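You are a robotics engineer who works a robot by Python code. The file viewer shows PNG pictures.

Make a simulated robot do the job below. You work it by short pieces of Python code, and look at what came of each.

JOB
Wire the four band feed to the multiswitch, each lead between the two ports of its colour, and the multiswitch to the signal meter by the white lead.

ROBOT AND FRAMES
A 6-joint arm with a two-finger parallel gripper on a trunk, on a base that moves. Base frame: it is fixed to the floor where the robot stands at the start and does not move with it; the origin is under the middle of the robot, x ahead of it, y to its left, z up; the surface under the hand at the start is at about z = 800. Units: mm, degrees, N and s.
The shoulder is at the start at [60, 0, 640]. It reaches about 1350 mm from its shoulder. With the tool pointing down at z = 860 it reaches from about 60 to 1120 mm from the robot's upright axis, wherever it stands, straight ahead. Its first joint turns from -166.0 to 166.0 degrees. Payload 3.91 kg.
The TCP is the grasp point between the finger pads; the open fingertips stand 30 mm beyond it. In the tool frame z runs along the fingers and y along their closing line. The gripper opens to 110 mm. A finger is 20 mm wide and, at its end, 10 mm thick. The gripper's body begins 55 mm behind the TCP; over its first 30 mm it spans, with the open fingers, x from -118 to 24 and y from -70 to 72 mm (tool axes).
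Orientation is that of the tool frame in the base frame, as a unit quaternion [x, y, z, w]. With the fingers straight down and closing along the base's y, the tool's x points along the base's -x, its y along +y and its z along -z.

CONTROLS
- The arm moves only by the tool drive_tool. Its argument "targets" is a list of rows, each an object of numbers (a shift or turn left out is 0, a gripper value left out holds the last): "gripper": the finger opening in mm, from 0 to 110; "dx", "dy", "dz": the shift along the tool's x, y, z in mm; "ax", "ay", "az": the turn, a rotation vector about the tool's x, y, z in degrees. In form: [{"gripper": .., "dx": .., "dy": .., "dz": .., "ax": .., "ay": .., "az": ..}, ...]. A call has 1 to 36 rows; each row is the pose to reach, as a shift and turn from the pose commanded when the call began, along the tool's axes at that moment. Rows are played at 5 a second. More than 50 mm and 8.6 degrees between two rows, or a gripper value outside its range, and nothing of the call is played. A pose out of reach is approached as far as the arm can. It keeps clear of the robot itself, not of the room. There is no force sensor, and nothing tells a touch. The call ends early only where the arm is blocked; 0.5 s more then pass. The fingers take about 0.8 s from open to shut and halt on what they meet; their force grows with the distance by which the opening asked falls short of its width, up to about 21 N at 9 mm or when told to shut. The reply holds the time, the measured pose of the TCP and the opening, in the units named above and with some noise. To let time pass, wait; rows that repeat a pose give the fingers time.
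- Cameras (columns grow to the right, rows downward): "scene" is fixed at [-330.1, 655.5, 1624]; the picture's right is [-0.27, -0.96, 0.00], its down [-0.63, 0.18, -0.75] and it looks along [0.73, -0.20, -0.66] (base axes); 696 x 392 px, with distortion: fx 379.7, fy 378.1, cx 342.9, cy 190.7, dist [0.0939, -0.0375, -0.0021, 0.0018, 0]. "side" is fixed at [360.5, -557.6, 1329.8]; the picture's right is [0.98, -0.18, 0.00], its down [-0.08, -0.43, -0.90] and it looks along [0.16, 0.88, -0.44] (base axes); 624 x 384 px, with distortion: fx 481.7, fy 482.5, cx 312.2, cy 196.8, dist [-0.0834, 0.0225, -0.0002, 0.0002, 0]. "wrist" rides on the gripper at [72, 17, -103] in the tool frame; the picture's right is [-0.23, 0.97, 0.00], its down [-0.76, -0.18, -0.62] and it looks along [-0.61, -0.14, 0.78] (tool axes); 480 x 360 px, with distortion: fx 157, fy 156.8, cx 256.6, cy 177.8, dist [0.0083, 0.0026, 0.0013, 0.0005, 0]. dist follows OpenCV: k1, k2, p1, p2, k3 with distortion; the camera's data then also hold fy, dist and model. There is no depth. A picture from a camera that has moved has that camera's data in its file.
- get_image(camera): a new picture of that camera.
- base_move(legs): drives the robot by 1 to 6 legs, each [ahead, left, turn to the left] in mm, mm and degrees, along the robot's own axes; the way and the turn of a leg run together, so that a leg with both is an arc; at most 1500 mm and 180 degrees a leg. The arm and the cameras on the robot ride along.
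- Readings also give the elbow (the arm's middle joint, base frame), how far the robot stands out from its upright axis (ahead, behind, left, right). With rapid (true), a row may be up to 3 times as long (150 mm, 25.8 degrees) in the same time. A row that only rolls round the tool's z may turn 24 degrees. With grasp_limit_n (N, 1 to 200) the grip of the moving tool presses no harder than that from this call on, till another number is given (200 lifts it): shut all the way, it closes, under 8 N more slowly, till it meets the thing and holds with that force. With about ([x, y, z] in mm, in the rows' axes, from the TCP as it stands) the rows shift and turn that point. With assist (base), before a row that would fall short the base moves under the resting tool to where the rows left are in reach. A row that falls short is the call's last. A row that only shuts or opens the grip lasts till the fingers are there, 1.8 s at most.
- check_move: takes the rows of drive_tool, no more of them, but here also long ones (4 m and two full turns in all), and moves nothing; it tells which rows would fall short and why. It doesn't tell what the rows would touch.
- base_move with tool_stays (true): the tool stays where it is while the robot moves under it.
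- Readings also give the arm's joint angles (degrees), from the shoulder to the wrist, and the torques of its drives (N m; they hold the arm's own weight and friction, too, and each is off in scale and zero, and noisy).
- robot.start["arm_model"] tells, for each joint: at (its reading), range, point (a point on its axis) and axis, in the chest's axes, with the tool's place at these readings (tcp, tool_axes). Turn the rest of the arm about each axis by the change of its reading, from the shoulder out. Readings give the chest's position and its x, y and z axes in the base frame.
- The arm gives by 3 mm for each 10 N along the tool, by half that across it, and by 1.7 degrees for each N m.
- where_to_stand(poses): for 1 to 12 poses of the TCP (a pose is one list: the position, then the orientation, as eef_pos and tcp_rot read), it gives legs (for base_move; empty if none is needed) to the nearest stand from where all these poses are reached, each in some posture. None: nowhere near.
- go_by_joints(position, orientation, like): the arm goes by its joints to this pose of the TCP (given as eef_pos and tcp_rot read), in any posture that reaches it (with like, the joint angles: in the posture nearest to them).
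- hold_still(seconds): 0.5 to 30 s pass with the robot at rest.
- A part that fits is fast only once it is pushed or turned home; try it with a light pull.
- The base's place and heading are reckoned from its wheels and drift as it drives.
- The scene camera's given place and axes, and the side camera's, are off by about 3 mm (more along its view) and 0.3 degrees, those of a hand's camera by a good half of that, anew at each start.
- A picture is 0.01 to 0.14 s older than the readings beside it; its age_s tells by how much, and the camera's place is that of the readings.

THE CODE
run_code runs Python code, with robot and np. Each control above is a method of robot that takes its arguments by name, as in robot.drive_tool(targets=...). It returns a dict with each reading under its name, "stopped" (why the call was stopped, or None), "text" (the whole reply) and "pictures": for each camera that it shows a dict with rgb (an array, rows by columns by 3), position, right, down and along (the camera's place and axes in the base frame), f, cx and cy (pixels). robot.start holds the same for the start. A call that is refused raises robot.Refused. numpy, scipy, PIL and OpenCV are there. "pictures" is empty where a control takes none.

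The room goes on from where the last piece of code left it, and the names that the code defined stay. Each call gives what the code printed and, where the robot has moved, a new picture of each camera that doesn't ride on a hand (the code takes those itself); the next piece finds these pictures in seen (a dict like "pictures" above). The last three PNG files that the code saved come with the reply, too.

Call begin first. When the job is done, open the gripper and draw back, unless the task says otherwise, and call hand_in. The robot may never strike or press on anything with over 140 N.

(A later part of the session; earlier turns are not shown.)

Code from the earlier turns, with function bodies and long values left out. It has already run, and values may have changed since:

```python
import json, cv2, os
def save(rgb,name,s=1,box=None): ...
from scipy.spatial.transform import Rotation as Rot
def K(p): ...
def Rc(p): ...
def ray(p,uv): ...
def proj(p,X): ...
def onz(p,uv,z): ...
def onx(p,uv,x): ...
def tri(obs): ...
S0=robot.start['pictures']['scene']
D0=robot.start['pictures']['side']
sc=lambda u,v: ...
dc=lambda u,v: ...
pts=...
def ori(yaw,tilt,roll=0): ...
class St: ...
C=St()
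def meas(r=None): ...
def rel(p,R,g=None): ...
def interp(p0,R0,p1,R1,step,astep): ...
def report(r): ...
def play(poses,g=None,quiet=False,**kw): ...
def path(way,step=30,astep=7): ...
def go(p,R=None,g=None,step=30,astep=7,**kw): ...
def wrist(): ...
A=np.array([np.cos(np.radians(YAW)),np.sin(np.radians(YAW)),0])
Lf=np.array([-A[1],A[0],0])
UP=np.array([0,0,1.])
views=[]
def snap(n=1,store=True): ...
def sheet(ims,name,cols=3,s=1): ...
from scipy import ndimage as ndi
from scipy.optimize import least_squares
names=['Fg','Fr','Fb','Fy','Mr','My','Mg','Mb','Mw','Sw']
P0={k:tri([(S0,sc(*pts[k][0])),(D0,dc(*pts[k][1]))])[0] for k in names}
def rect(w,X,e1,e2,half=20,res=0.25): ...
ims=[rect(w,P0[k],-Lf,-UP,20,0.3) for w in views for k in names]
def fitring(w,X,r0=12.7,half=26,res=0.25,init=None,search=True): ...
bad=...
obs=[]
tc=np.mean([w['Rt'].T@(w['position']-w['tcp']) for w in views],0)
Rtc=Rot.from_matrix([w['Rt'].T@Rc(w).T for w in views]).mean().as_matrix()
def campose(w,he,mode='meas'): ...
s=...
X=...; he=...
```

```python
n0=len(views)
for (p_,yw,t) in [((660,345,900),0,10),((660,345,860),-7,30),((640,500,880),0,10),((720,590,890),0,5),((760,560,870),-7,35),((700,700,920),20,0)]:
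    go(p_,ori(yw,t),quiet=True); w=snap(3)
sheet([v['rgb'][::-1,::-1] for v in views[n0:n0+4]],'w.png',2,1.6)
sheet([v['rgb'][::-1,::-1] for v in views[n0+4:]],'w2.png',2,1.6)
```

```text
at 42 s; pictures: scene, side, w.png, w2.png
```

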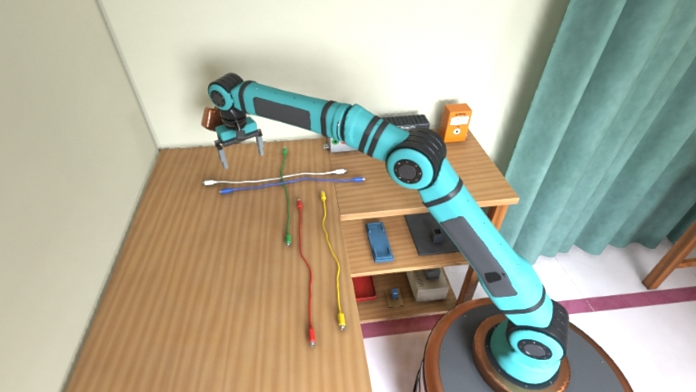

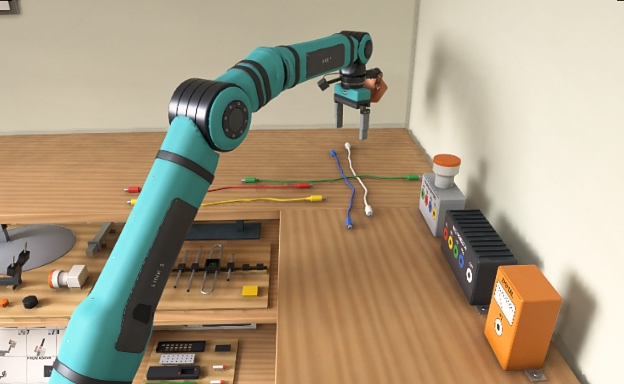

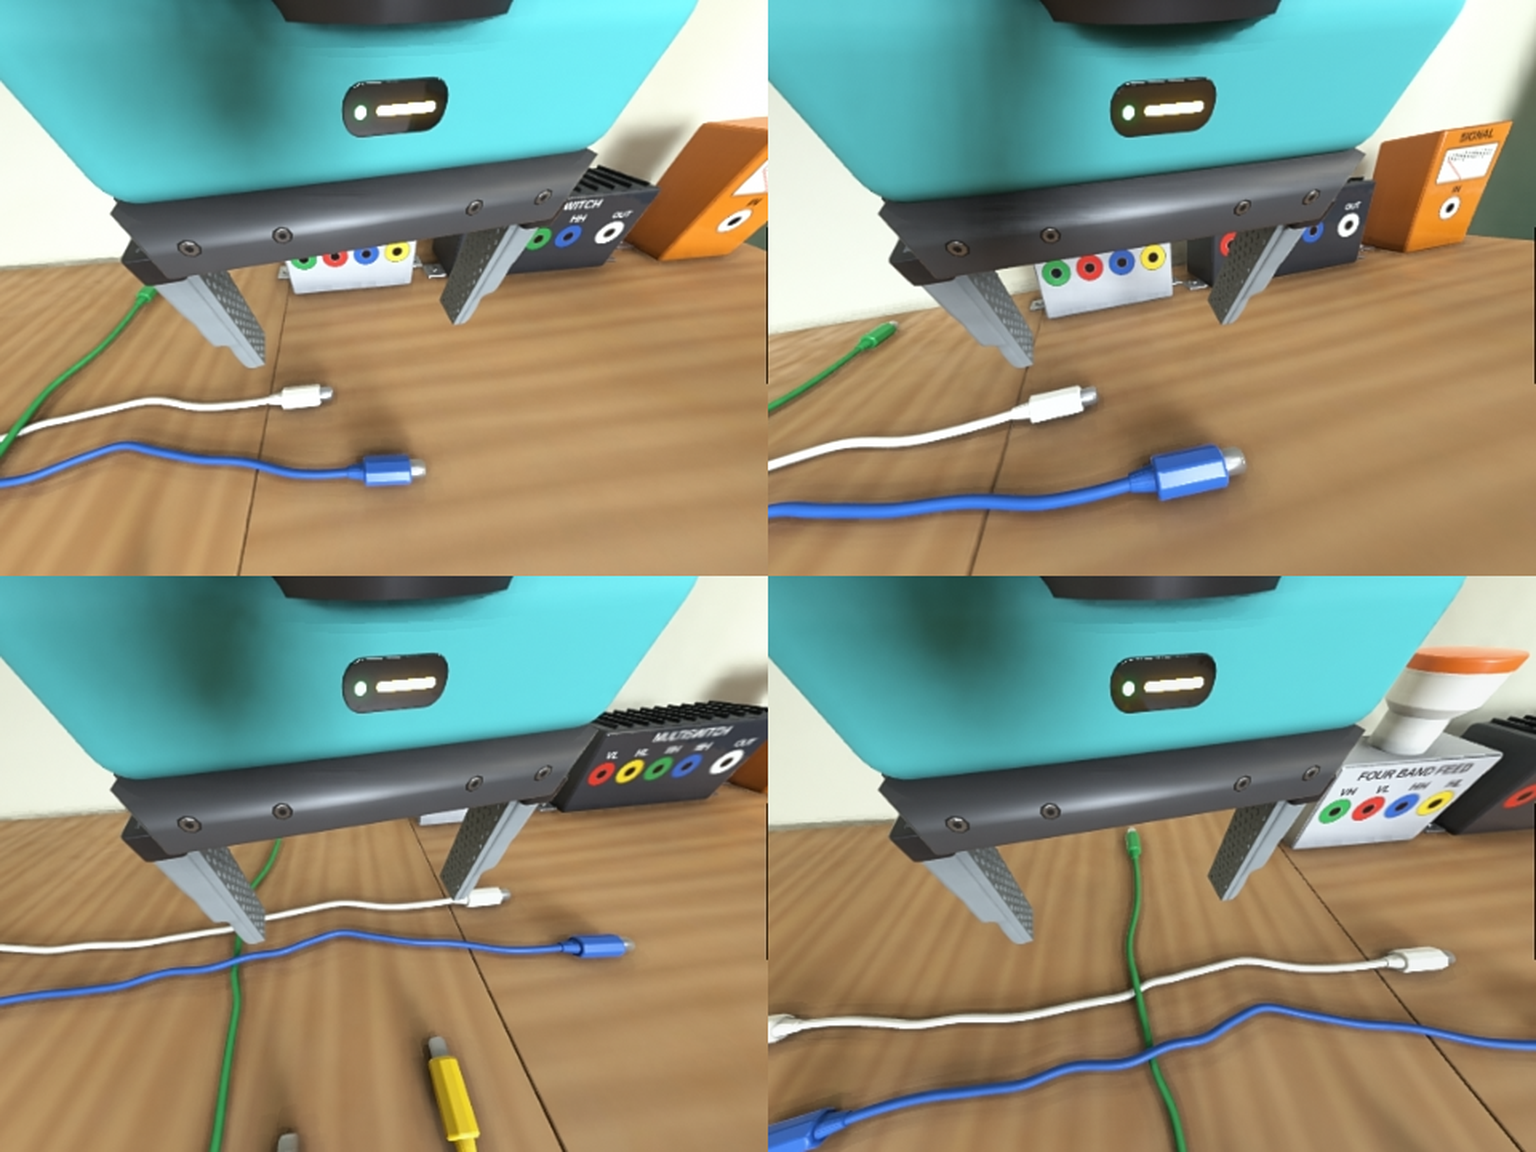

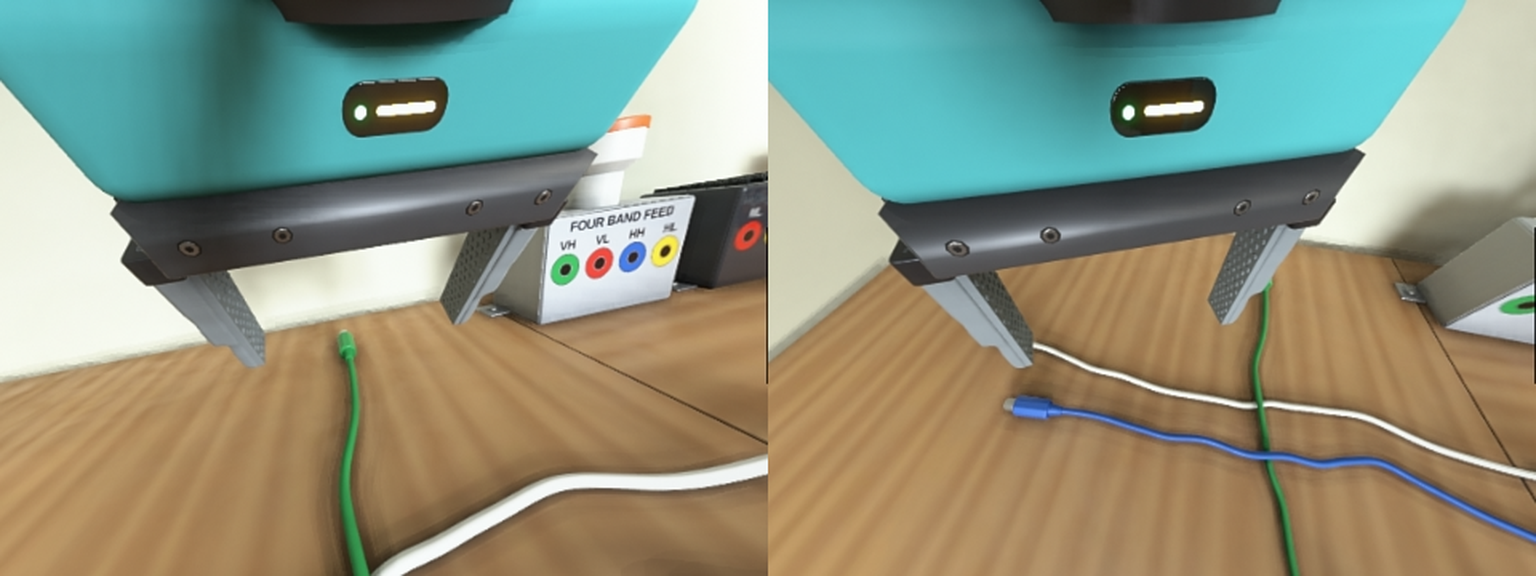

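```python
def zoom(w,X,half=30,s=10,marks=None,flip=True):
    uv=proj(w,X) if len(X)==3 else np.array(X,float); x0,y0=int(round(uv[0]))-half,int(round(uv[1]))-half
    im=np.asarray(w['rgb'],np.float32); n=2*half*s
    gx,gy=np.meshgrid((np.arange(n)+.5)/s-.5+x0,(np.arange(n)+.5)/s-.5+y0)
    out=cv2.remap(im,gx.astype(np.float32),gy.astype(np.float32),cv2.INTER_CUBIC).clip(0,255).astype(np.uint8)
    for m in (marks or []):
        Q,col=m[0],m[1]; q=np.atleast_2d(proj(w,Q)); q=(q-[x0,y0]+.5)*s-.5
        if len(m)>2: cv2.polylines(out,[np.round(q*16).astype(np.int32)],False,col,1,cv2.LINE_AA,4)
        else:
            for a in q: cv2.circle(out,(int(round(a[0]*16)),int(round(a[1]*16))),24,col,-1,cv2.LINE_AA,4)
    return np.ascontiguousarray(out[::-1,::-1]) if flip else out
HE=he.copy()
cs=[campose(w,HE) for w in views]
sheet([zoom(cs[10],[603,340,808],40,8),zoom(cs[9],[603,340,808],40,8),zoom(cs[6],[603,340,808],40,8),zoom(cs[11],[560,472,808],40,8)],'w.png',2)
# bench height from the wood grain between views
def ortho(w,c,z,half=60,res=0.5): return rect(w,np.array([c[0],c[1],z]),np.array([0,-1.,0]),np.array([-1.,0,0]),half,res)
def hp(im):
    g=im.mean(2); return ndi.gaussian_filter(g,2)-ndi.gaussian_filter(g,14)
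for (i,j,c) in [(9,10,(640,250)),(0,3,(680,120)),(7,4,(680,220)),(6,5,(700,330)),(8,2,(660,60)),(12,13,(730,640))]:
    zs=np.arange(792,812,0.5); sc_=[np.corrcoef(hp(ortho(cs[i],c,z,30)).ravel(),hp(ortho(cs[j],c,z,30)).ravel())[0,1] for z in zs]
    print(i,j,zs[np.argmax(sc_)],round(max(sc_),2))
```

```text
9 10 799.5 0.99
0 3 811.5 0.92
7 4 799.5 0.99
6 5 794.5 0.96
8 2 798.5 0.98
12 13 805.0 0.16
at 42 s; pictures: w.png
```

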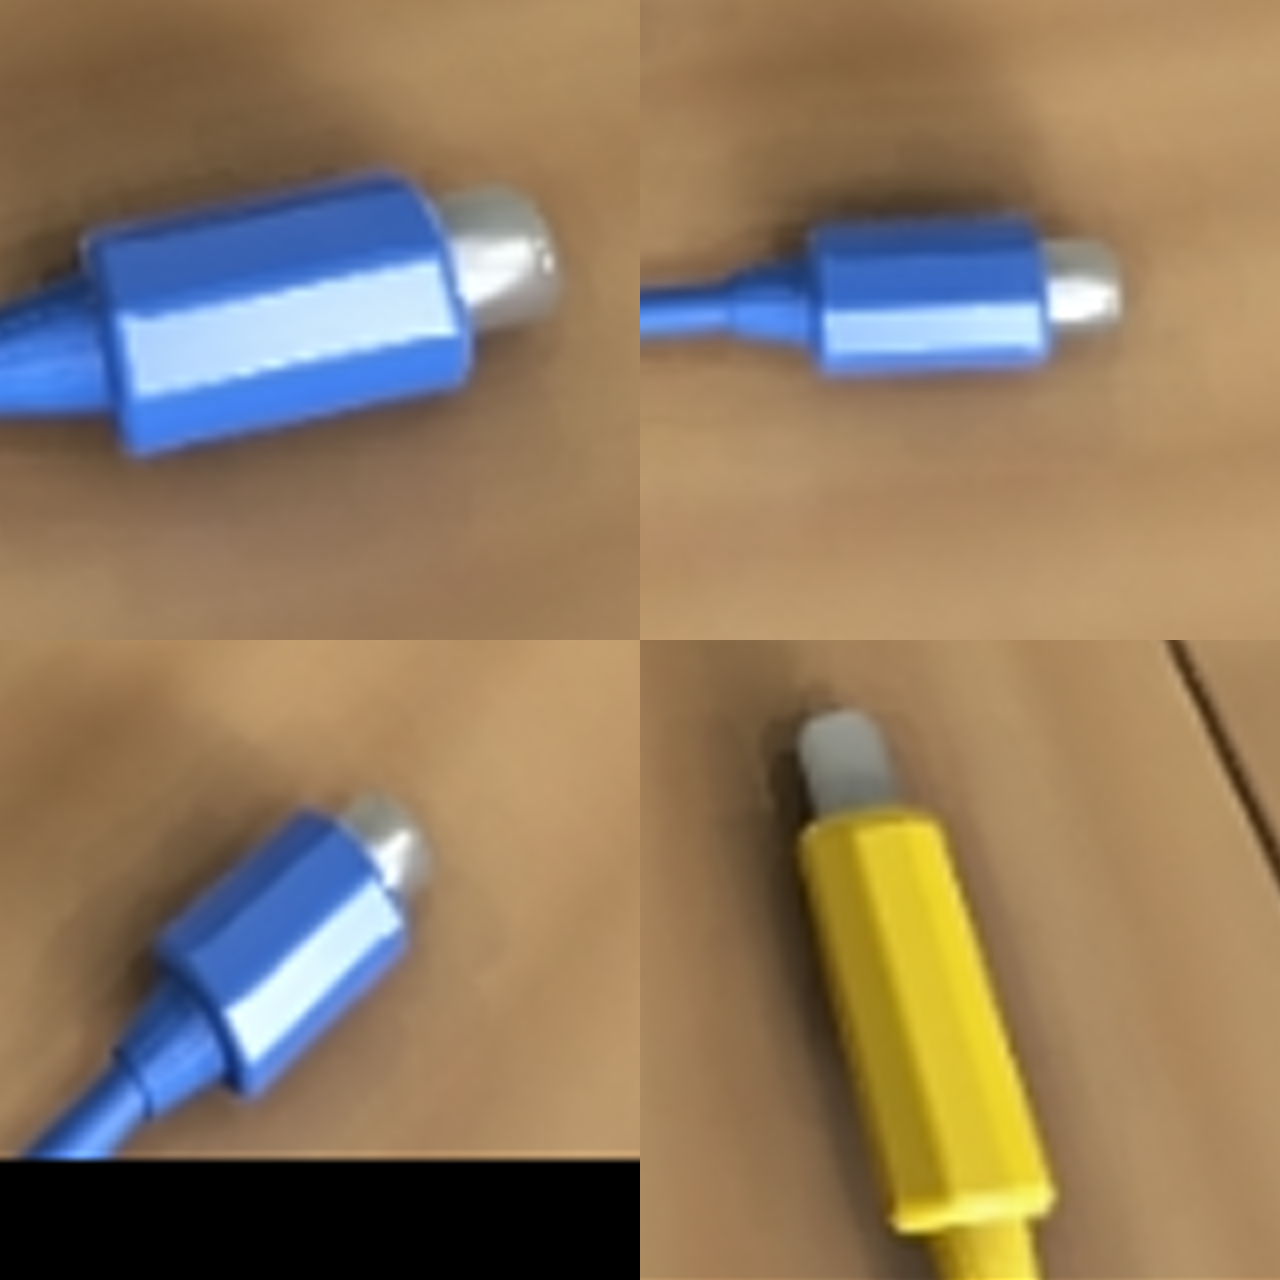

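```python
def grid(im,res,step=10):
    im=np.ascontiguousarray(im.astype(np.uint8)); n=im.shape[0]; c=(n-1)/2
    for k in range(-20,21):
        x=int(round(c+k*step/res))
        if 0<=x<n:
            for y in range(0,n,6): im[y,x]=(255,0,0) if k==0 else (0,0,0); im[x,y]=(255,0,0) if k==0 else (0,0,0)
    return im
sheet([grid(ortho(cs[9],(603,345),806.5,35,0.125),0.125),grid(ortho(cs[10],(603,345),806.5,35,0.125),0.125),grid(ortho(cs[11],(555,470),806.5,35,0.125),0.125),grid(ortho(cs[9],(660,390),806.5,35,0.125),0.125)],'w.png',2)
def T(c,Q): return c['tcp']+np.atleast_2d(np.array(Q,float))@c['Rt'].T
def fingermarks(c,gap):
    m=[]
    for sgn in (1,-1):
        y0=sgn*gap/2;y1=sgn*(gap/2+10)
        m.append((T(c,[[10,y0,-30],[10,y0,30],[-10,y0,30],[-10,y0,-30]]),(255,0,0),1)); m.append((T(c,[[10,y0,30],[10,y1,30],[10,y1,5]]),(255,0,0),1))
    return m
c=cs[13]
sheet([zoom(c,T(c,[0,55,15])[0],30,10,fingermarks(c,110)),zoom(c,T(c,[0,-55,15])[0],30,10,fingermarks(c,110))],'w2.png',2)
```

```text
at 42 s; pictures: w.png, w2.png
```

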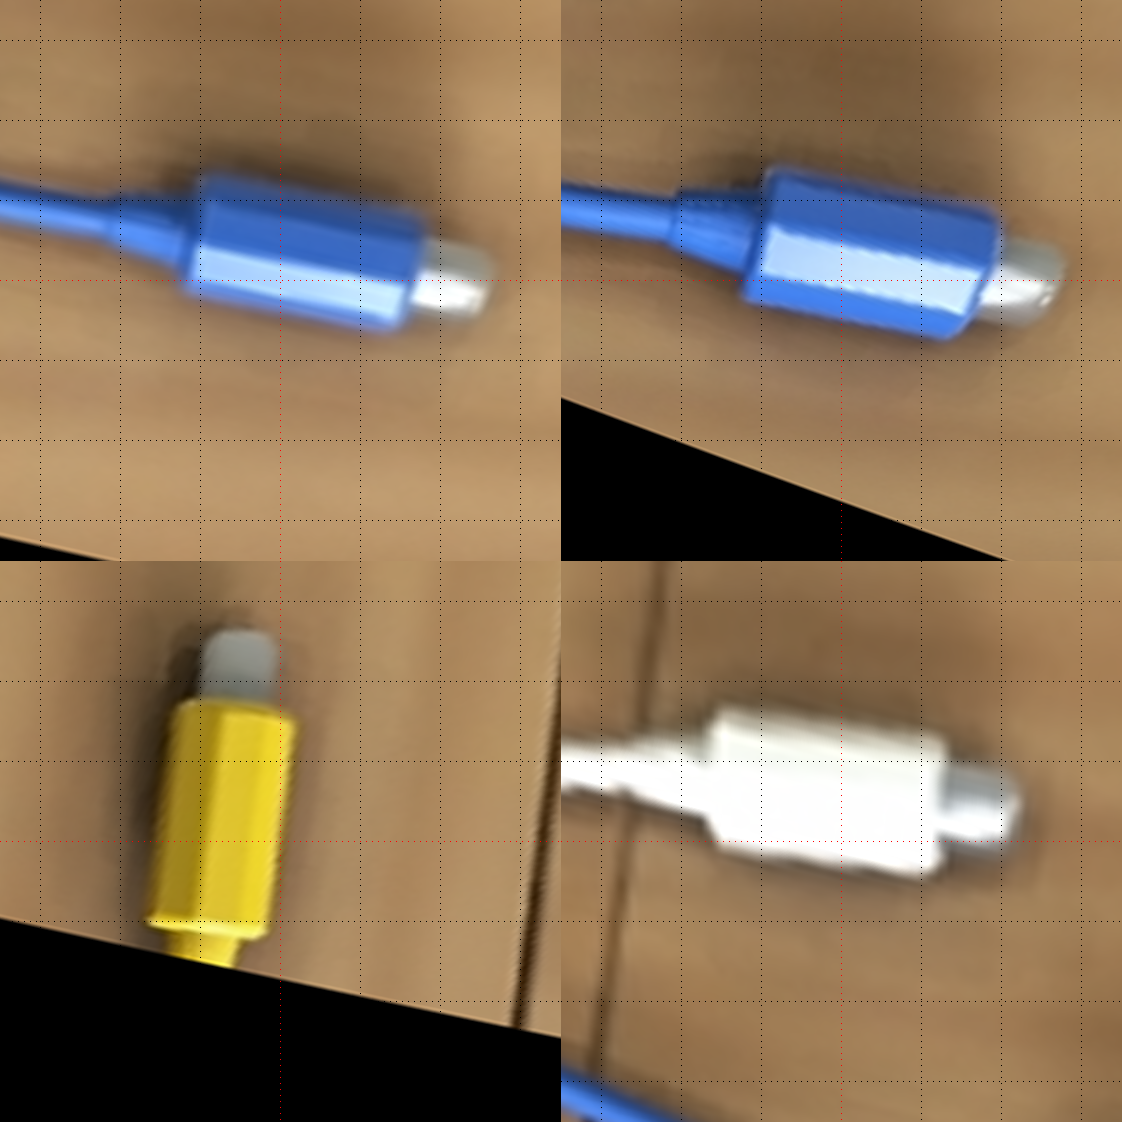

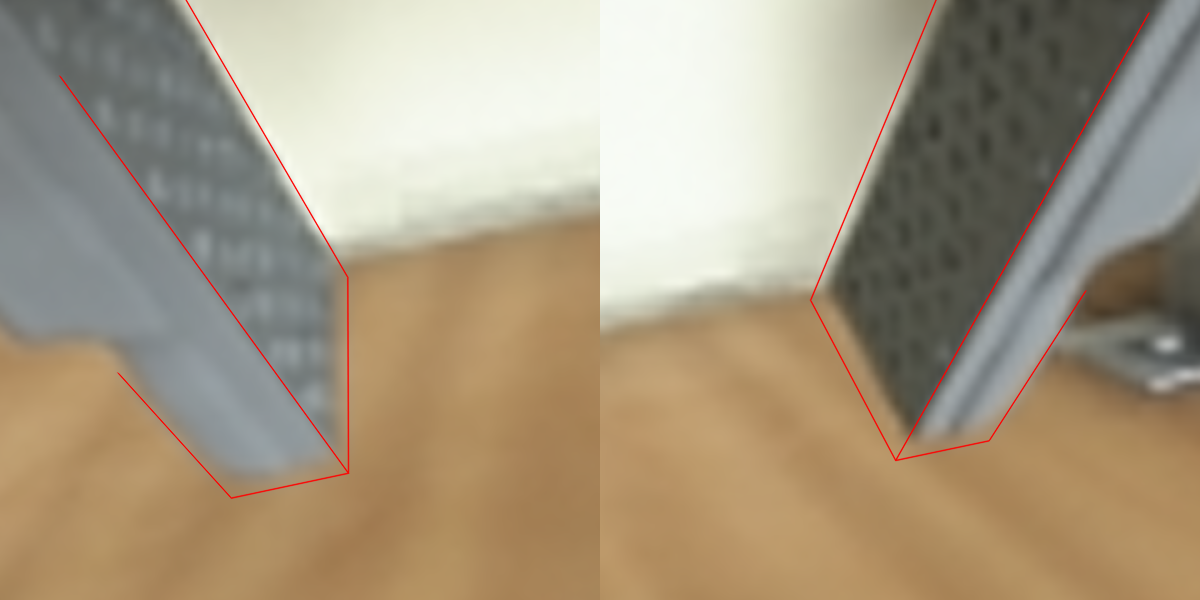

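```python
def unzoom(w,X,half,s,xy):
    uv=proj(w,X) if len(X)==3 else np.array(X,float); x0,y0=int(round(uv[0]))-half,int(round(uv[1]))-half; n=2*half*s
    q=n-1-np.array(xy,float); return (q+.5)/s-.5+[x0,y0]
c=cs[13]; XL=T(c,[0,55,15])[0]; XR=T(c,[0,-55,15])[0]
fobs=[([-10,55,30],unzoom(c,XL,30,10,(331,262))),([10,55,30],unzoom(c,XL,30,10,(331,457))),([-10,-55,30],unzoom(c,XR,30,10,(229,287))),([10,-55,30],unzoom(c,XR,30,10,(316,440)))]
def ff(h,dz=0):
    c=campose(views[13],h); return np.concatenate([proj(c,T(c,np.array(q)+[0,0,dz])[0])-uv for q,uv in fobs])
t=least_squares(lambda v:np.r_[ff(v)/0.2,v[3:]/0.2],np.zeros(6)); print('fingers only',t.x.round(2),t.fun.round(1))
PX=X.copy()
vis={9:[2,3,8,9],10:[0,1,2,3,8,9],11:[4,5,6,7,8],12:[0,1,2,3],13:[0,1,2,3,4]}
for i,js in vis.items():
    for j in js:
        uv,rad,inl,_=fitring(cs[i],PX[j],search=False)
        if inl>0.75: obs.append((i,j,uv,rad))
print(len(obs))
def shift(c,v):
    c=dict(c); c['position']=c['position']+v[:3]; dR=Rot.from_rotvec(np.radians(v[3:6])).as_matrix(); M=Rc(c)@dR.T; c['right'],c['down'],c['along']=M
    c['tcp']=c['position']+dR@(c['tcp']-(c['position']-v[:3])); c['Rt']=dR@c['Rt']; return c
def bundle(usef):
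    nv=len(views)
    def f(v):
        X=v[7:37].reshape(-1,3); dv=v[37:].reshape(-1,6); cs=[shift(campose(w,v[:6]),dv[i]) for i,w in enumerate(views)]
        return np.r_[np.concatenate([proj(cs[i],X[j])-uv for i,j,uv,_ in obs])/0.07,v[:3]/2.5,v[3:6]/0.2,(dv/[.5,.5,.5,.08,.08,.08]).ravel(),ff(v[:6],v[6])/0.25,v[6]/(0.01 if usef else 10)]
    s=least_squares(f,np.r_[np.zeros(7),PX.ravel(),np.zeros(nv*6)])
    cov=np.linalg.inv(s.jac.T@s.jac)
    with np.printoptions(precision=2):
        print('cost',2*s.cost,'he',s.x[:7],'sd',np.sqrt(np.diag(cov))[:7]); X=s.x[7:37].reshape(-1,3); print(np.c_[X,X@A,X@Lf])
    return s
s1=bundle(False); s2=bundle(True)
```

```text
fingers only [ 1.4  2.4  4.2  0.1 -0.1 -0.3] [-0.5  1.4 -0.3 -1.9  0.9  3.1 -0.  -2.2  0.7 -0.8 -1.3]
86
cost 93.80708841956364 he [ 1.54  1.48  0.29 -0.17 -0.17 -0.33 -3.71] sd [0.29 0.21 0.84 0.06 0.1  0.05 0.87]
[[788.28 375.42 848.56 732.53 475.1 ]
 [784.07 343.61 848.63 732.51 443.02]
 [779.88 311.86 848.7  732.5  410.99]
 [775.66 280.12 848.69 732.46 378.97]
 [764.66 195.81 848.74 732.56 293.94]
 [760.4  164.14 848.8  732.48 261.98]
 [756.2  132.4  848.81 732.45 229.97]
 [751.96 100.7  848.9  732.38 197.99]
 [746.15  57.   848.95 732.32 153.9 ]
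 [728.71 -73.72 849.17 732.1   22.03]]
cost 111.85641232374718 he [ 1.93  1.43  3.64 -0.15 -0.24 -0.4  -0.  ] sd [0.27 0.21 0.3  0.06 0.1  0.05 0.01]
[[789.58 375.22 845.67 733.85 475.07]
 [785.4  343.42 845.78 733.85 443.  ]
 [781.24 311.68 845.88 733.87 410.98]
 [777.05 279.95 845.89 733.86 378.98]
 [766.12 195.66 846.02 734.03 293.98]
 [761.89 164.   846.12 733.96 262.04]
 [757.7  132.27 846.16 733.96 230.04]
 [753.49 100.58 846.28 733.92 198.07]
 [747.71  56.9  846.37 733.89 154.01]
 [730.36 -73.73 846.73 733.73  22.24]]
at 42 s; pictures: none, as the robot has not moved
```

```python
HE=s1.x[:6].copy(); PX=s1.x[7:37].reshape(-1,3).copy(); PORT=dict(zip(names,PX)); FL=26.3
cs=[shift(campose(w,HE),s1.x[37:].reshape(-1,6)[i]) for i,w in enumerate(views)]
dirv=np.linalg.svd(PX-PX.mean(0))[2][0]; print('row yaw',np.degrees(np.arctan2(-dirv[0],dirv[1]))%180-180)
for (i,j,c) in [(9,10,(640,250)),(7,4,(680,220)),(6,9,(690,330)),(8,2,(660,60)),(6,10,(650,280)),(11,12,(640,480))]:
    zs=np.arange(794,804,0.25); sc_=[np.corrcoef(hp(ortho(cs[i],c,z,30)).ravel(),hp(ortho(cs[j],c,z,30)).ravel())[0,1] for z in zs]
    print(i,j,zs[np.argmax(sc_)],round(max(sc_),2))
DIM=dict(L=28.,R=7.5,tl=10.,tr=4.75)
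def axisv(h,pitch=0):
    h,pt=np.radians([h,pitch]); return np.array([np.cos(h)*np.cos(pt),np.sin(h)*np.cos(pt),np.sin(pt)])
def circ(cn,d,r,n=32):
    e1=np.cross(UP,d); e1/=np.linalg.norm(e1); e2=np.cross(d,e1); t=np.linspace(0,2*np.pi,n,endpoint=False)
    return cn+r*(np.outer(np.cos(t),e1)+np.outer(np.sin(t),e2))
def parts(cn,d,dim=None):
    D=dim or DIM; L,R=D['L']/2,D['R']
    body=np.vstack([circ(cn+d*s_,d,r) for s_,r in [(-L,R-.6),(-L+.6,R),(L-.6,R),(L,R-.6)]])
    tip=np.vstack([circ(cn+d*s_,d,r) for s_,r in [(L,D['tr']),(L+D['tl']-1.5,D['tr']),(L+D['tl'],D['tr']-1.5)]])
    rel_=np.vstack([circ(cn+d*s_,d,r) for s_,r in [(-L,4.8),(-L-10,3.2)]])
    return body,tip,rel_
def hullidx(q): return cv2.convexHull(q.astype(np.float32),returnPoints=False)[:,0]
def plugmarks(w,cn,d,col=(255,0,255)):
    m=[]
    for P in parts(cn,d):
        h=hullidx(proj(w,P)); m.append((P[np.r_[h,h[0]]],col,1))
    return m
def colness(rgb,col):
    r,g,b=[np.asarray(rgb,np.float32)[...,i] for i in range(3)]; s=r+g+b+60
    return {'b':(b-r)/s*400,'g':(g-r)/s*400,'r':(r-g)/s*400,'y':(g-b)/s*400,'w':b}[col]
def edgepts(w,cn,d,col,rng,occl=None):
    body,tip,rl=parts(cn,d); q=proj(w,body); h=hullidx(q); cen=q.mean(0)
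    hr=cv2.convexHull(proj(w,rl).astype(np.float32)); ht=cv2.convexHull(proj(w,tip).astype(np.float32))
    F=colness(w['rgb'],col); out=[]; tt=np.arange(-rng-1,rng+1.01,0.125)
    for a,b in zip(h,np.roll(h,-1)):
        e=q[b]-q[a]; le=np.linalg.norm(e)
        if le<1e-3: continue
        nrm=np.array([e[1],-e[0]])/le
        if nrm@(q[a]-cen)<0: nrm=-nrm
        k=max(1,int(round(le/1.0)))
        for f_ in (np.arange(k)+.5)/k:
            pt=q[a]+e*f_
            if cv2.pointPolygonTest(hr,tuple(map(float,pt)),True)>-1.5: continue
            if col=='w' and cv2.pointPolygonTest(ht,tuple(map(float,pt)),True)>-1.0: continue
            if occl and any(cv2.pointPolygonTest(o,tuple(map(float,pt)),True)>-1.0 for o in occl): continue
            if not(3<pt[0]<F.shape[1]-4 and 3<pt[1]<F.shape[0]-4): continue
            S=(pt+np.outer(tt,nrm)).astype(np.float32); pr=ndi.map_coordinates(F,[S[:,1],S[:,0]],order=1,mode='nearest')
            g=-ndi.gaussian_filter1d(pr,5,order=1)[8:-8]; j=g.argmax()
            if g[j]>0.5 and 0<j<len(g)-1: out.append((a,b,f_,nrm,pt+nrm*tt[8+j],np.sqrt(le/k)))
    return out
def edgeres(w,cn,d,E,dim=None):
    q=proj(w,parts(cn,d,dim)[0]); return np.array([(q[a]*(1-f_)+q[b]*f_-m)@n*wt for a,b,f_,n,m,wt in E])
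def fitplug(ws,col,x0,sd=(20,20,0.05,30,0.05),freedim=False,rngs=(6,4,2.5,1.5,1.5)):
    x0=np.r_[x0,DIM['L'],DIM['R']]; x=x0.copy(); sd=np.r_[sd,[2,1] if freedim else [1e-3,1e-3]]
    for rng in rngs:
        Es=[edgepts(w,x[:3],axisv(*x[3:5]),col,rng) for w in ws]
        def f(v):
            r=np.concatenate([edgeres(w,v[:3],axisv(*v[3:5]),E,dict(DIM,L=v[5],R=v[6])) for w,E in zip(ws,Es)])/0.5
            c_=max(1,rng/2); r=np.sign(r)*c_*np.sqrt(np.log1p((r/c_)**2))
            return np.r_[r,(v-x0)/sd]
        s=least_squares(f,x); x=s.x
    with np.printoptions(precision=2): print('plug',x,'n',[len(E) for E in Es],'rms',np.sqrt((s.fun[:-7]**2).mean()).round(2)*0.5)
    return x
x=fitplug([cs[9],cs[10],cs[6]],'b',[604,342,806.5,-97,0],sd=(20,20,5,30,5),freedim=True)
sheet([zoom(cs[i],x[:3],40,7,plugmarks(cs[i],x[:3],axisv(*x[3:5]))) for i in (9,10,6)],'w.png',3)
xw=fitplug([cs[9],cs[10],cs[6],cs[11],cs[12]],'w',[666,391,806.5,-97,0],sd=(20,20,5,30,5),freedim=True)
```

```text
row yaw -7.546356668748189
9 10 801.25 1.0
7 4 800.5 0.99
6 9 802.75 0.99
8 2 801.5 0.99
6 10 801.0 0.99
11 12 803.75 0.85
plug [ 607.1   343.    807.11 -100.67   -0.85   27.19    7.38] n [85, 124, 87] rms 0.28
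plug [666.   391.69 807.6  -96.91  -0.74  27.18   7.26] n [58, 78, 70, 49, 62] rms 0.255
at 42 s; pictures: w.png
```

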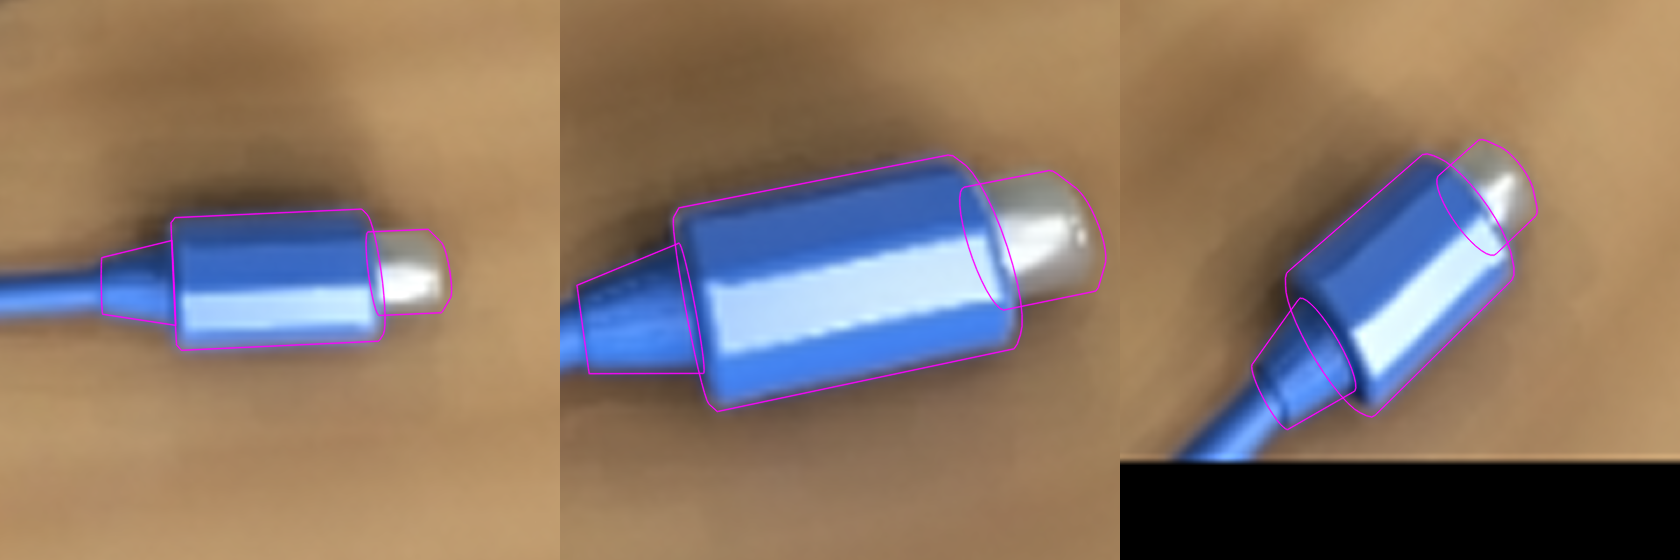

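```python
DIM.update(L=27.2,R=7.35,tl=10.2); ZP=807.2; ZT=800.2; TILT=40
def grasp_pose(cn,h,clear=1.0,back=6.0,tilt=None,pitch=0):
    R=ori(h,tilt or TILT); corner=np.array([cn[0],cn[1],cn[2]-7.0+clear])-axisv(h)*back
    return corner-R@np.array([10,0,FL]),R
def look(n=2):
    w=snap(n); return campose(w,HE)
def chk(p,R): 
    t=robot.check_move(targets=[rel(p,R)])['text']; print(t); return t
gp,gR=grasp_pose(x[:3],x[3]); print(gp)
P=path([((660,560,940),ori(-40,20)),(gp+UP*90,gR),(gp+UP*35,gR)])
print(robot.check_move(targets=[rel(*a) for a in P])['text'])
play(P,g=34)
c1=look()
x1=fitplug([c1],'b',[*x[:2],ZP,x[3],0])
save(c1['rgb'][::-1,::-1],'w.png',2)
save(zoom(c1,x1[:3],50,8,plugmarks(c1,x1[:3],axisv(*x1[3:5]))+fingermarks(c1,34)),'w2.png')
```

```text
[609.9 358.  827.7]
every row is in reach
t 47.0 pos [608.4 358.5 864. ] err [-1.5  0.5  1.3] rerr [-0.1  0.  -0. ] gap 34.0 q [-40.5  17.8   0.   94.6 -24.2  99.7 144.1]  
plug [606.73 343.53 807.19 -99.97  -0.    27.2    7.35] n [50] rms 0.295
at 47 s; pictures: scene, side, w.png, w2.png
```

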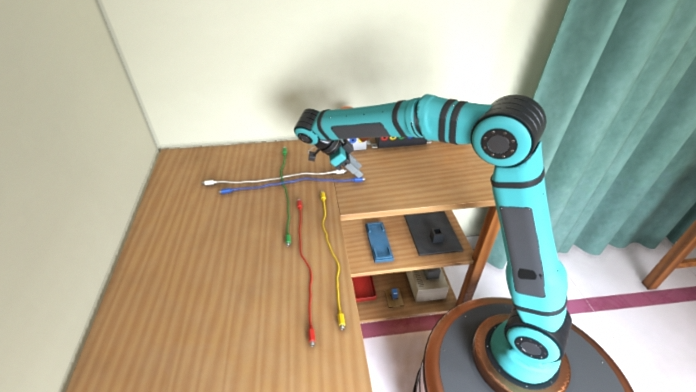

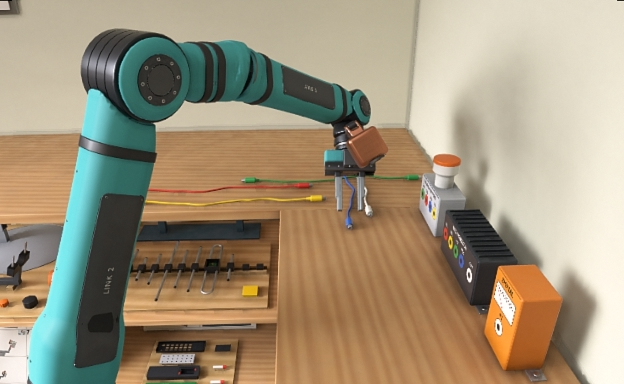

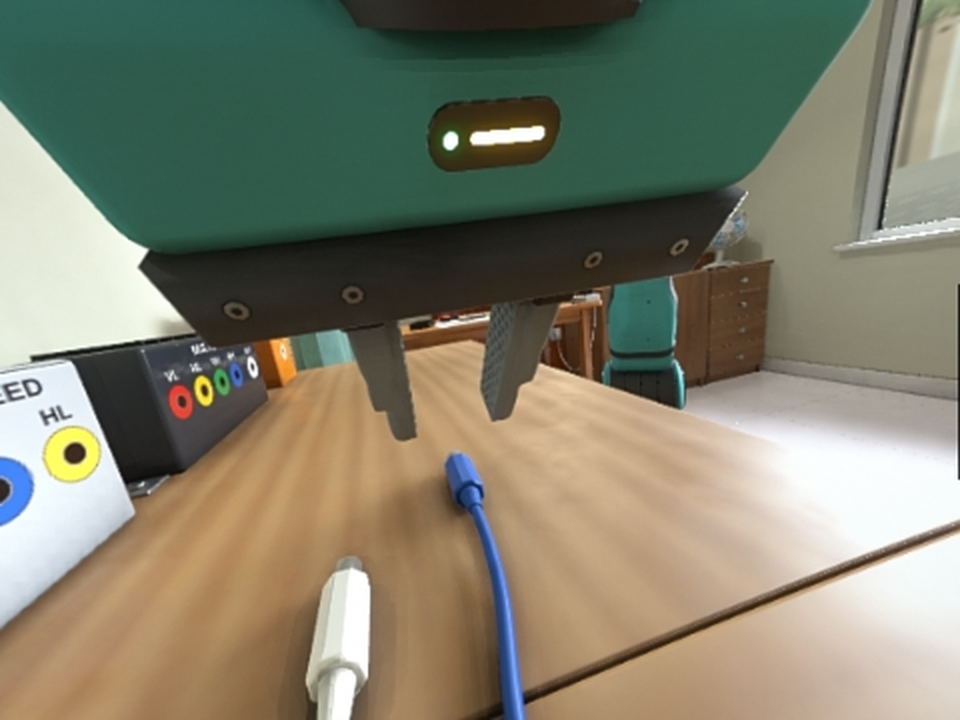

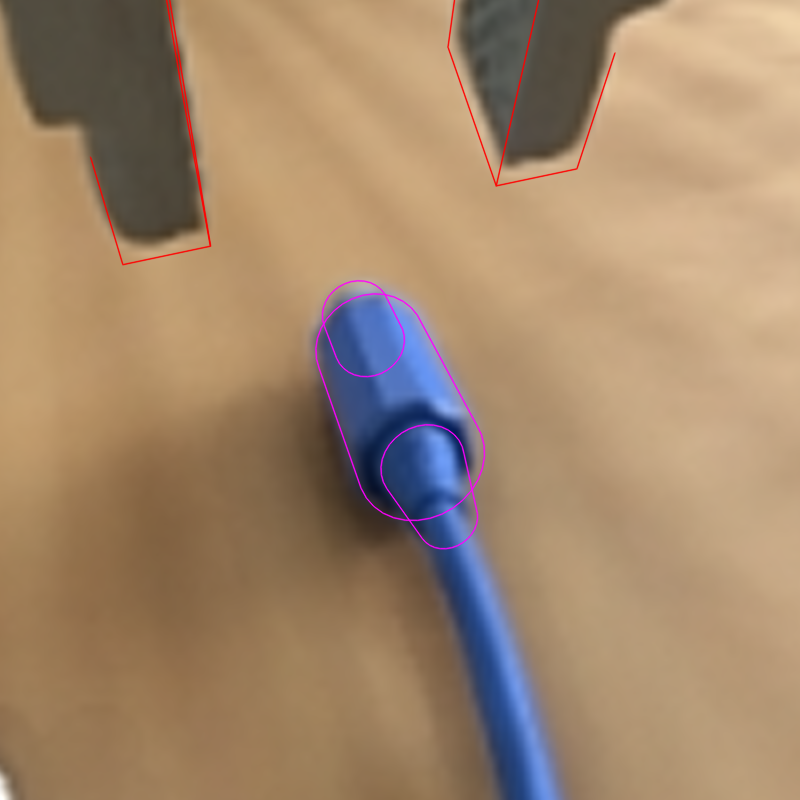

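```python
def fingermarks(c,gap):
    m=[]
    for sgn in (1,-1):
        y0=sgn*gap/2;y1=sgn*(gap/2+10)
        m.append((T(c,[[10,y0,-30],[10,y0,FL],[-10,y0,FL],[-10,y0,-30]]),(255,0,0),1)); m.append((T(c,[[10,y0,FL],[10,y1,FL],[10,y1,2]]),(255,0,0),1))
    return m
def inhand(c,cn,d): return c['Rt'].T@(cn-c['tcp']),c['Rt'].T@d
off=c1['tcp']-C.p; print('off',off)
gp,gR=grasp_pose(np.array([606.9,343.3,ZP]),-100.3,clear=0)
for cl in [12,7,5,3.5,2.5,1.5]:
    go(gp+UP*cl-off,gR,step=12,quiet=True); c=look(1)
    print(cl,'cam-cmd',c['tcp']-C.p,'meas-cmd',meas()[0]-C.p,'corner z',T(c,[10,0,FL])[0].round(1),c['tau'])
x2=fitplug([c],'b',[*x[:2],ZP,x[3],0])
save(zoom(c,x2[:3],50,8,plugmarks(c,x2[:3],axisv(*x2[3:5]))+fingermarks(c,34)),'w2.png')
```

```text
off [ 1.  -0.8 -0.3]
12 cam-cmd [0.4 1.7 0.1] meas-cmd [-1.3  1.5  1.1] corner z [607.4 351.7 812.6] [  3.  -55.6   0.6 -10.7  -0.8   0.5   0.4]
7 cam-cmd [-0.8  1.8  0.5] meas-cmd [-0.7  1.5  1.5] corner z [606.3 351.7 808. ] [  2.6 -55.2   0.4 -10.6  -0.8   0.6   0.4]
5 cam-cmd [0.9 1.4 1.2] meas-cmd [-2.4  1.4  2.2] corner z [607.9 351.3 806.7] [  3.3 -55.9   0.5 -10.6  -0.8   0.6   0.4]
3.5 cam-cmd [-0.1  0.1  0.2] meas-cmd [-0.4  0.8  0.9] corner z [607.  350.1 804.2] [  3.  -55.8   0.4 -10.5  -0.8   0.6   0.4]
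2.5 cam-cmd [0.9 0.  2.8] meas-cmd [-0.1  0.1  1.8] corner z [607.9 350.  805.8] [  3.1 -55.7   0.3 -10.6  -0.8   0.5   0.4]
1.5 cam-cmd [0.3 0.8 1.4] meas-cmd [-0.5 -0.5  2.7] corner z [607.3 350.8 803.4] [  2.2 -56.    0.3 -10.3  -0.8   0.5   0.4]
plug [ 605.83  342.17  807.18 -105.22   -0.     27.2     7.35] n [55] rms 0.535
at 54 s; pictures: scene, side, w2.png
```

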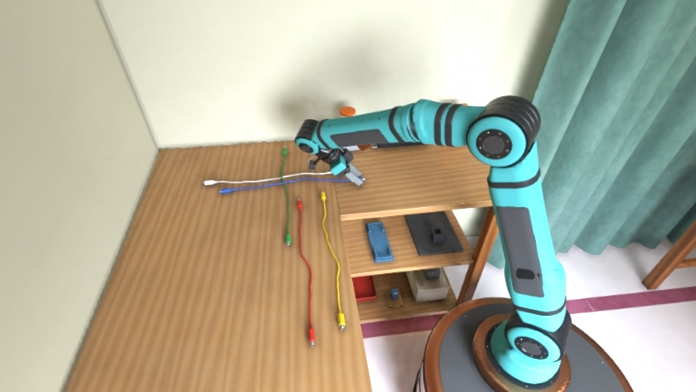

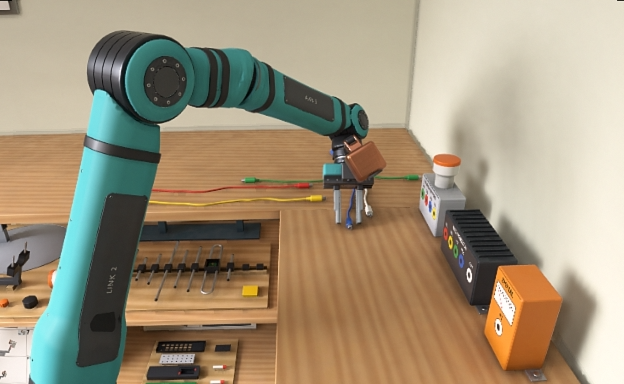

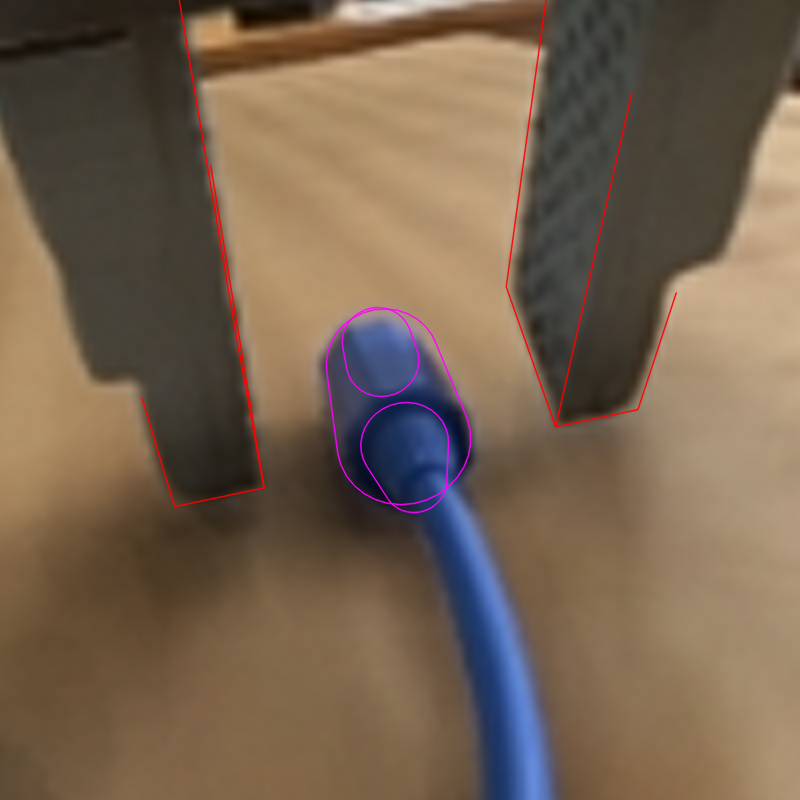

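```python
def localize(c,js=None,verbose=True):
    ob=[]
    for j in (js if js is not None else range(10)):
        cc=Rc(c)@(PX[j]-c['position'])
        if cc[2]<40: continue
        uv=proj(c,PX[j])
        if not(12<uv[0]<468 and 12<uv[1]<348): continue
        try: uv2,rad,inl,Xn=fitring(c,PX[j],r0=12.6,half=20,search=False)
        except Exception as e: continue
        if inl>0.7 and abs(rad-12.6)<0.5 and np.linalg.norm(Xn-PX[j])<3.5: ob.append((j,uv2,inl))
    if not ob:
        if verbose: print('no ports')
        return c
    def f(v):
        c2=shift(c,v); r=np.concatenate([(proj(c2,PX[j])-uv)/(0.08 if inl>0.9 else 0.2) for j,uv,inl in ob])
        return np.r_[np.sign(r)*2*np.sqrt(np.log1p((r/2)**2)) if rob else r,v/[.7,.7,.7,.08,.08,.08]]
    rob=False; s=least_squares(f,np.zeros(6)); rob=True; s=least_squares(f,s.x)
    c2=shift(c,s.x)
    if verbose:
        with np.printoptions(precision=2): print('loc',[names[o[0]] for o in ob],s.x,'rms',np.sqrt((s.fun[:-6]**2).mean()).round(2),'tcp-cmd',c2['tcp']-c2['cp'])
    return c2
c2=localize(c); print(T(c2,[10,0,FL]))
go(C.p-UP*1.0+np.array([0,-0.7,0]),gR,quiet=True); c=localize(look(2)); print(T(c,[10,0,FL]),c['tau'])
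cpre=c
play([(C.p,C.R)],g=0)
c=localize(look(3)); print(T(c,[10,0,FL]),c['tau'],c['gap'])
cg=c
xb=np.array([607.0,343.2,ZP,-100.3,0])
sheet([zoom(k,xb[:3],40,9,plugmarks(k,xb[:3],axisv(*xb[3:5]))) for k in (cpre,cg)],'w2.png',2)
print(inhand(cg,xb[:3],axisv(*xb[3:5])))
```

```text
loc ['Mr', 'My'] [-0.08 -0.17  0.79 -0.07 -0.02  0.  ] rms 0.4 tcp-cmd [0.21 0.58 2.29]
[[607.2 350.5 804.3]]
loc ['Mr', 'My'] [-0.18 -0.07 -0.41  0.01  0.01 -0.01] rms 0.47 tcp-cmd [0.92 0.26 1.83]
[[608.  349.5 802.8]] [  2.7 -54.7   0.2 -10.3  -0.7   0.6   0.5]
t 55.5 pos [607.7 359.4 830.6] err [-1.  1.  3.] rerr [-0.3  0.2 -0. ] gap 12.7 q [-40.6  18.9   0.   96.8 -24.2  96.6 145.2]  
loc ['Mr', 'My'] [ 0.58  0.22 -0.6   0.02  0.02  0.05] rms 0.56 tcp-cmd [ 1.1  -0.29  1.98]
[[608.1 348.9 803. ]] [  3.6 -55.3   0.7  -9.8  -0.8   0.4   0.4] 12.7
(array([ 2.8, -0. , 26.8]), array([-0.8,  0. ,  0.6]))
at 56 s; pictures: scene, side, w2.png
```

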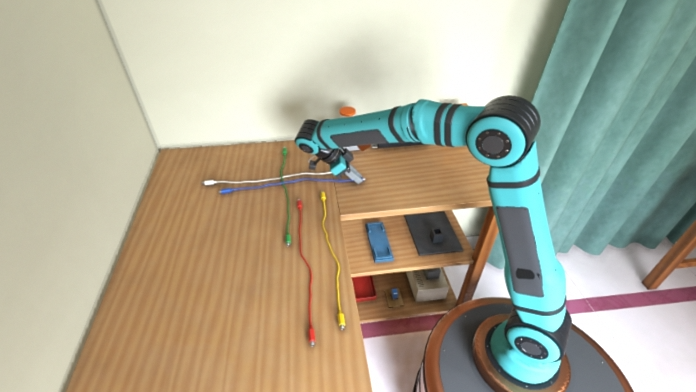

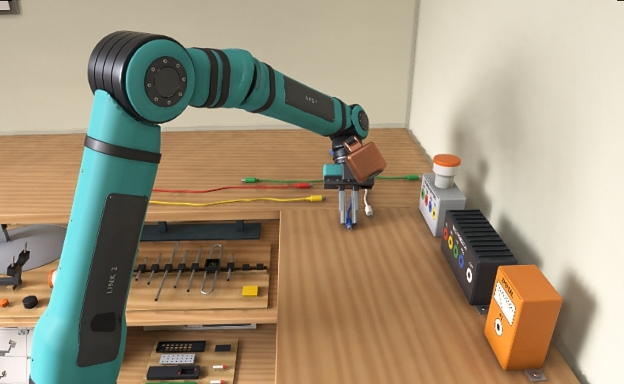

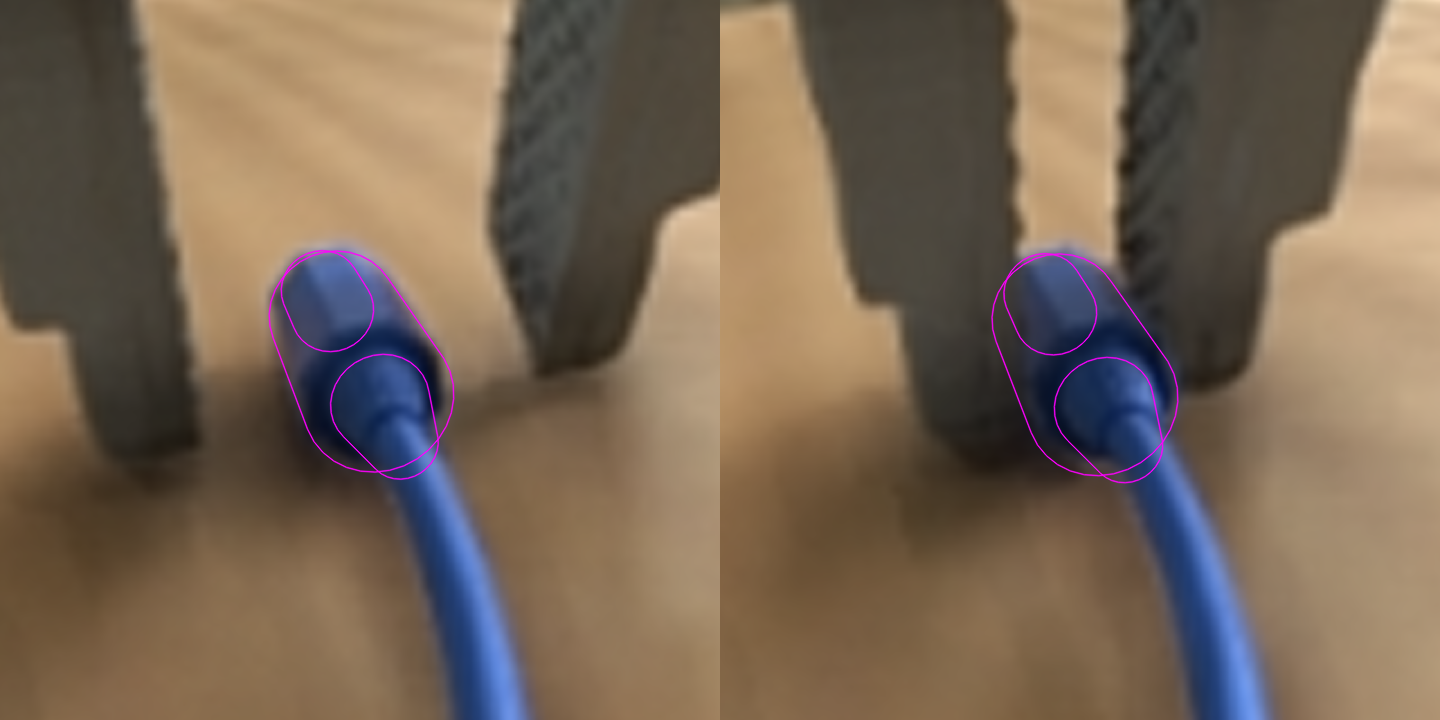

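```python
go(C.p+UP*50,None,step=12); ca=localize(look(3))
go(C.p+UP*50,None,step=20); cb=localize(look(3))
hp_,hd_=inhand(cg,xb[:3],axisv(*xb[3:5]))
def hz(c,hp_,hd_,marks=True,half=40,s=9):
    cn=T(c,hp_)[0]; return zoom(c,T(c,[2.8,0,26.8])[0],half,s,plugmarks(c,cn,c['Rt']@hd_) if marks else None)
sheet([hz(k,hp_,hd_,False,30,9) for k in (cg,ca,cb)],'w2.png',3)
save(cb['rgb'][::-1,::-1],'w.png',2); print(cb['tau'])
```

```text
t 57.5 pos [608.4 359.1 880.2] err [-0.3  0.7  2.6] rerr [-0.1 -0.   0. ] gap 12.7 q [-40.6  17.3   0.   93.6 -24.5 100.9 143.1]  
loc ['Mr', 'My', 'Mg'] [-0.24 -0.33  1.08 -0.09 -0.02 -0.02] rms 0.33 tcp-cmd [1.2  0.29 1.94]
t 59.2 pos [607.4 359.4 928.7] err [-1.3  1.   1.1] rerr [-0.1 -0.   0. ] gap 12.7 q [-40.7  16.1   0.   90.  -25.  105.3 141.1]  
loc ['Mr', 'My', 'Mg'] [ 0.73  0.25  0.04  0.   -0.02  0.06] rms 0.22 tcp-cmd [-0.19  1.07  1.16]
[  3.2 -54.1   0.2 -11.   -0.8   0.5   0.4]
at 60 s; pictures: scene, side, w2.png, w.png
```

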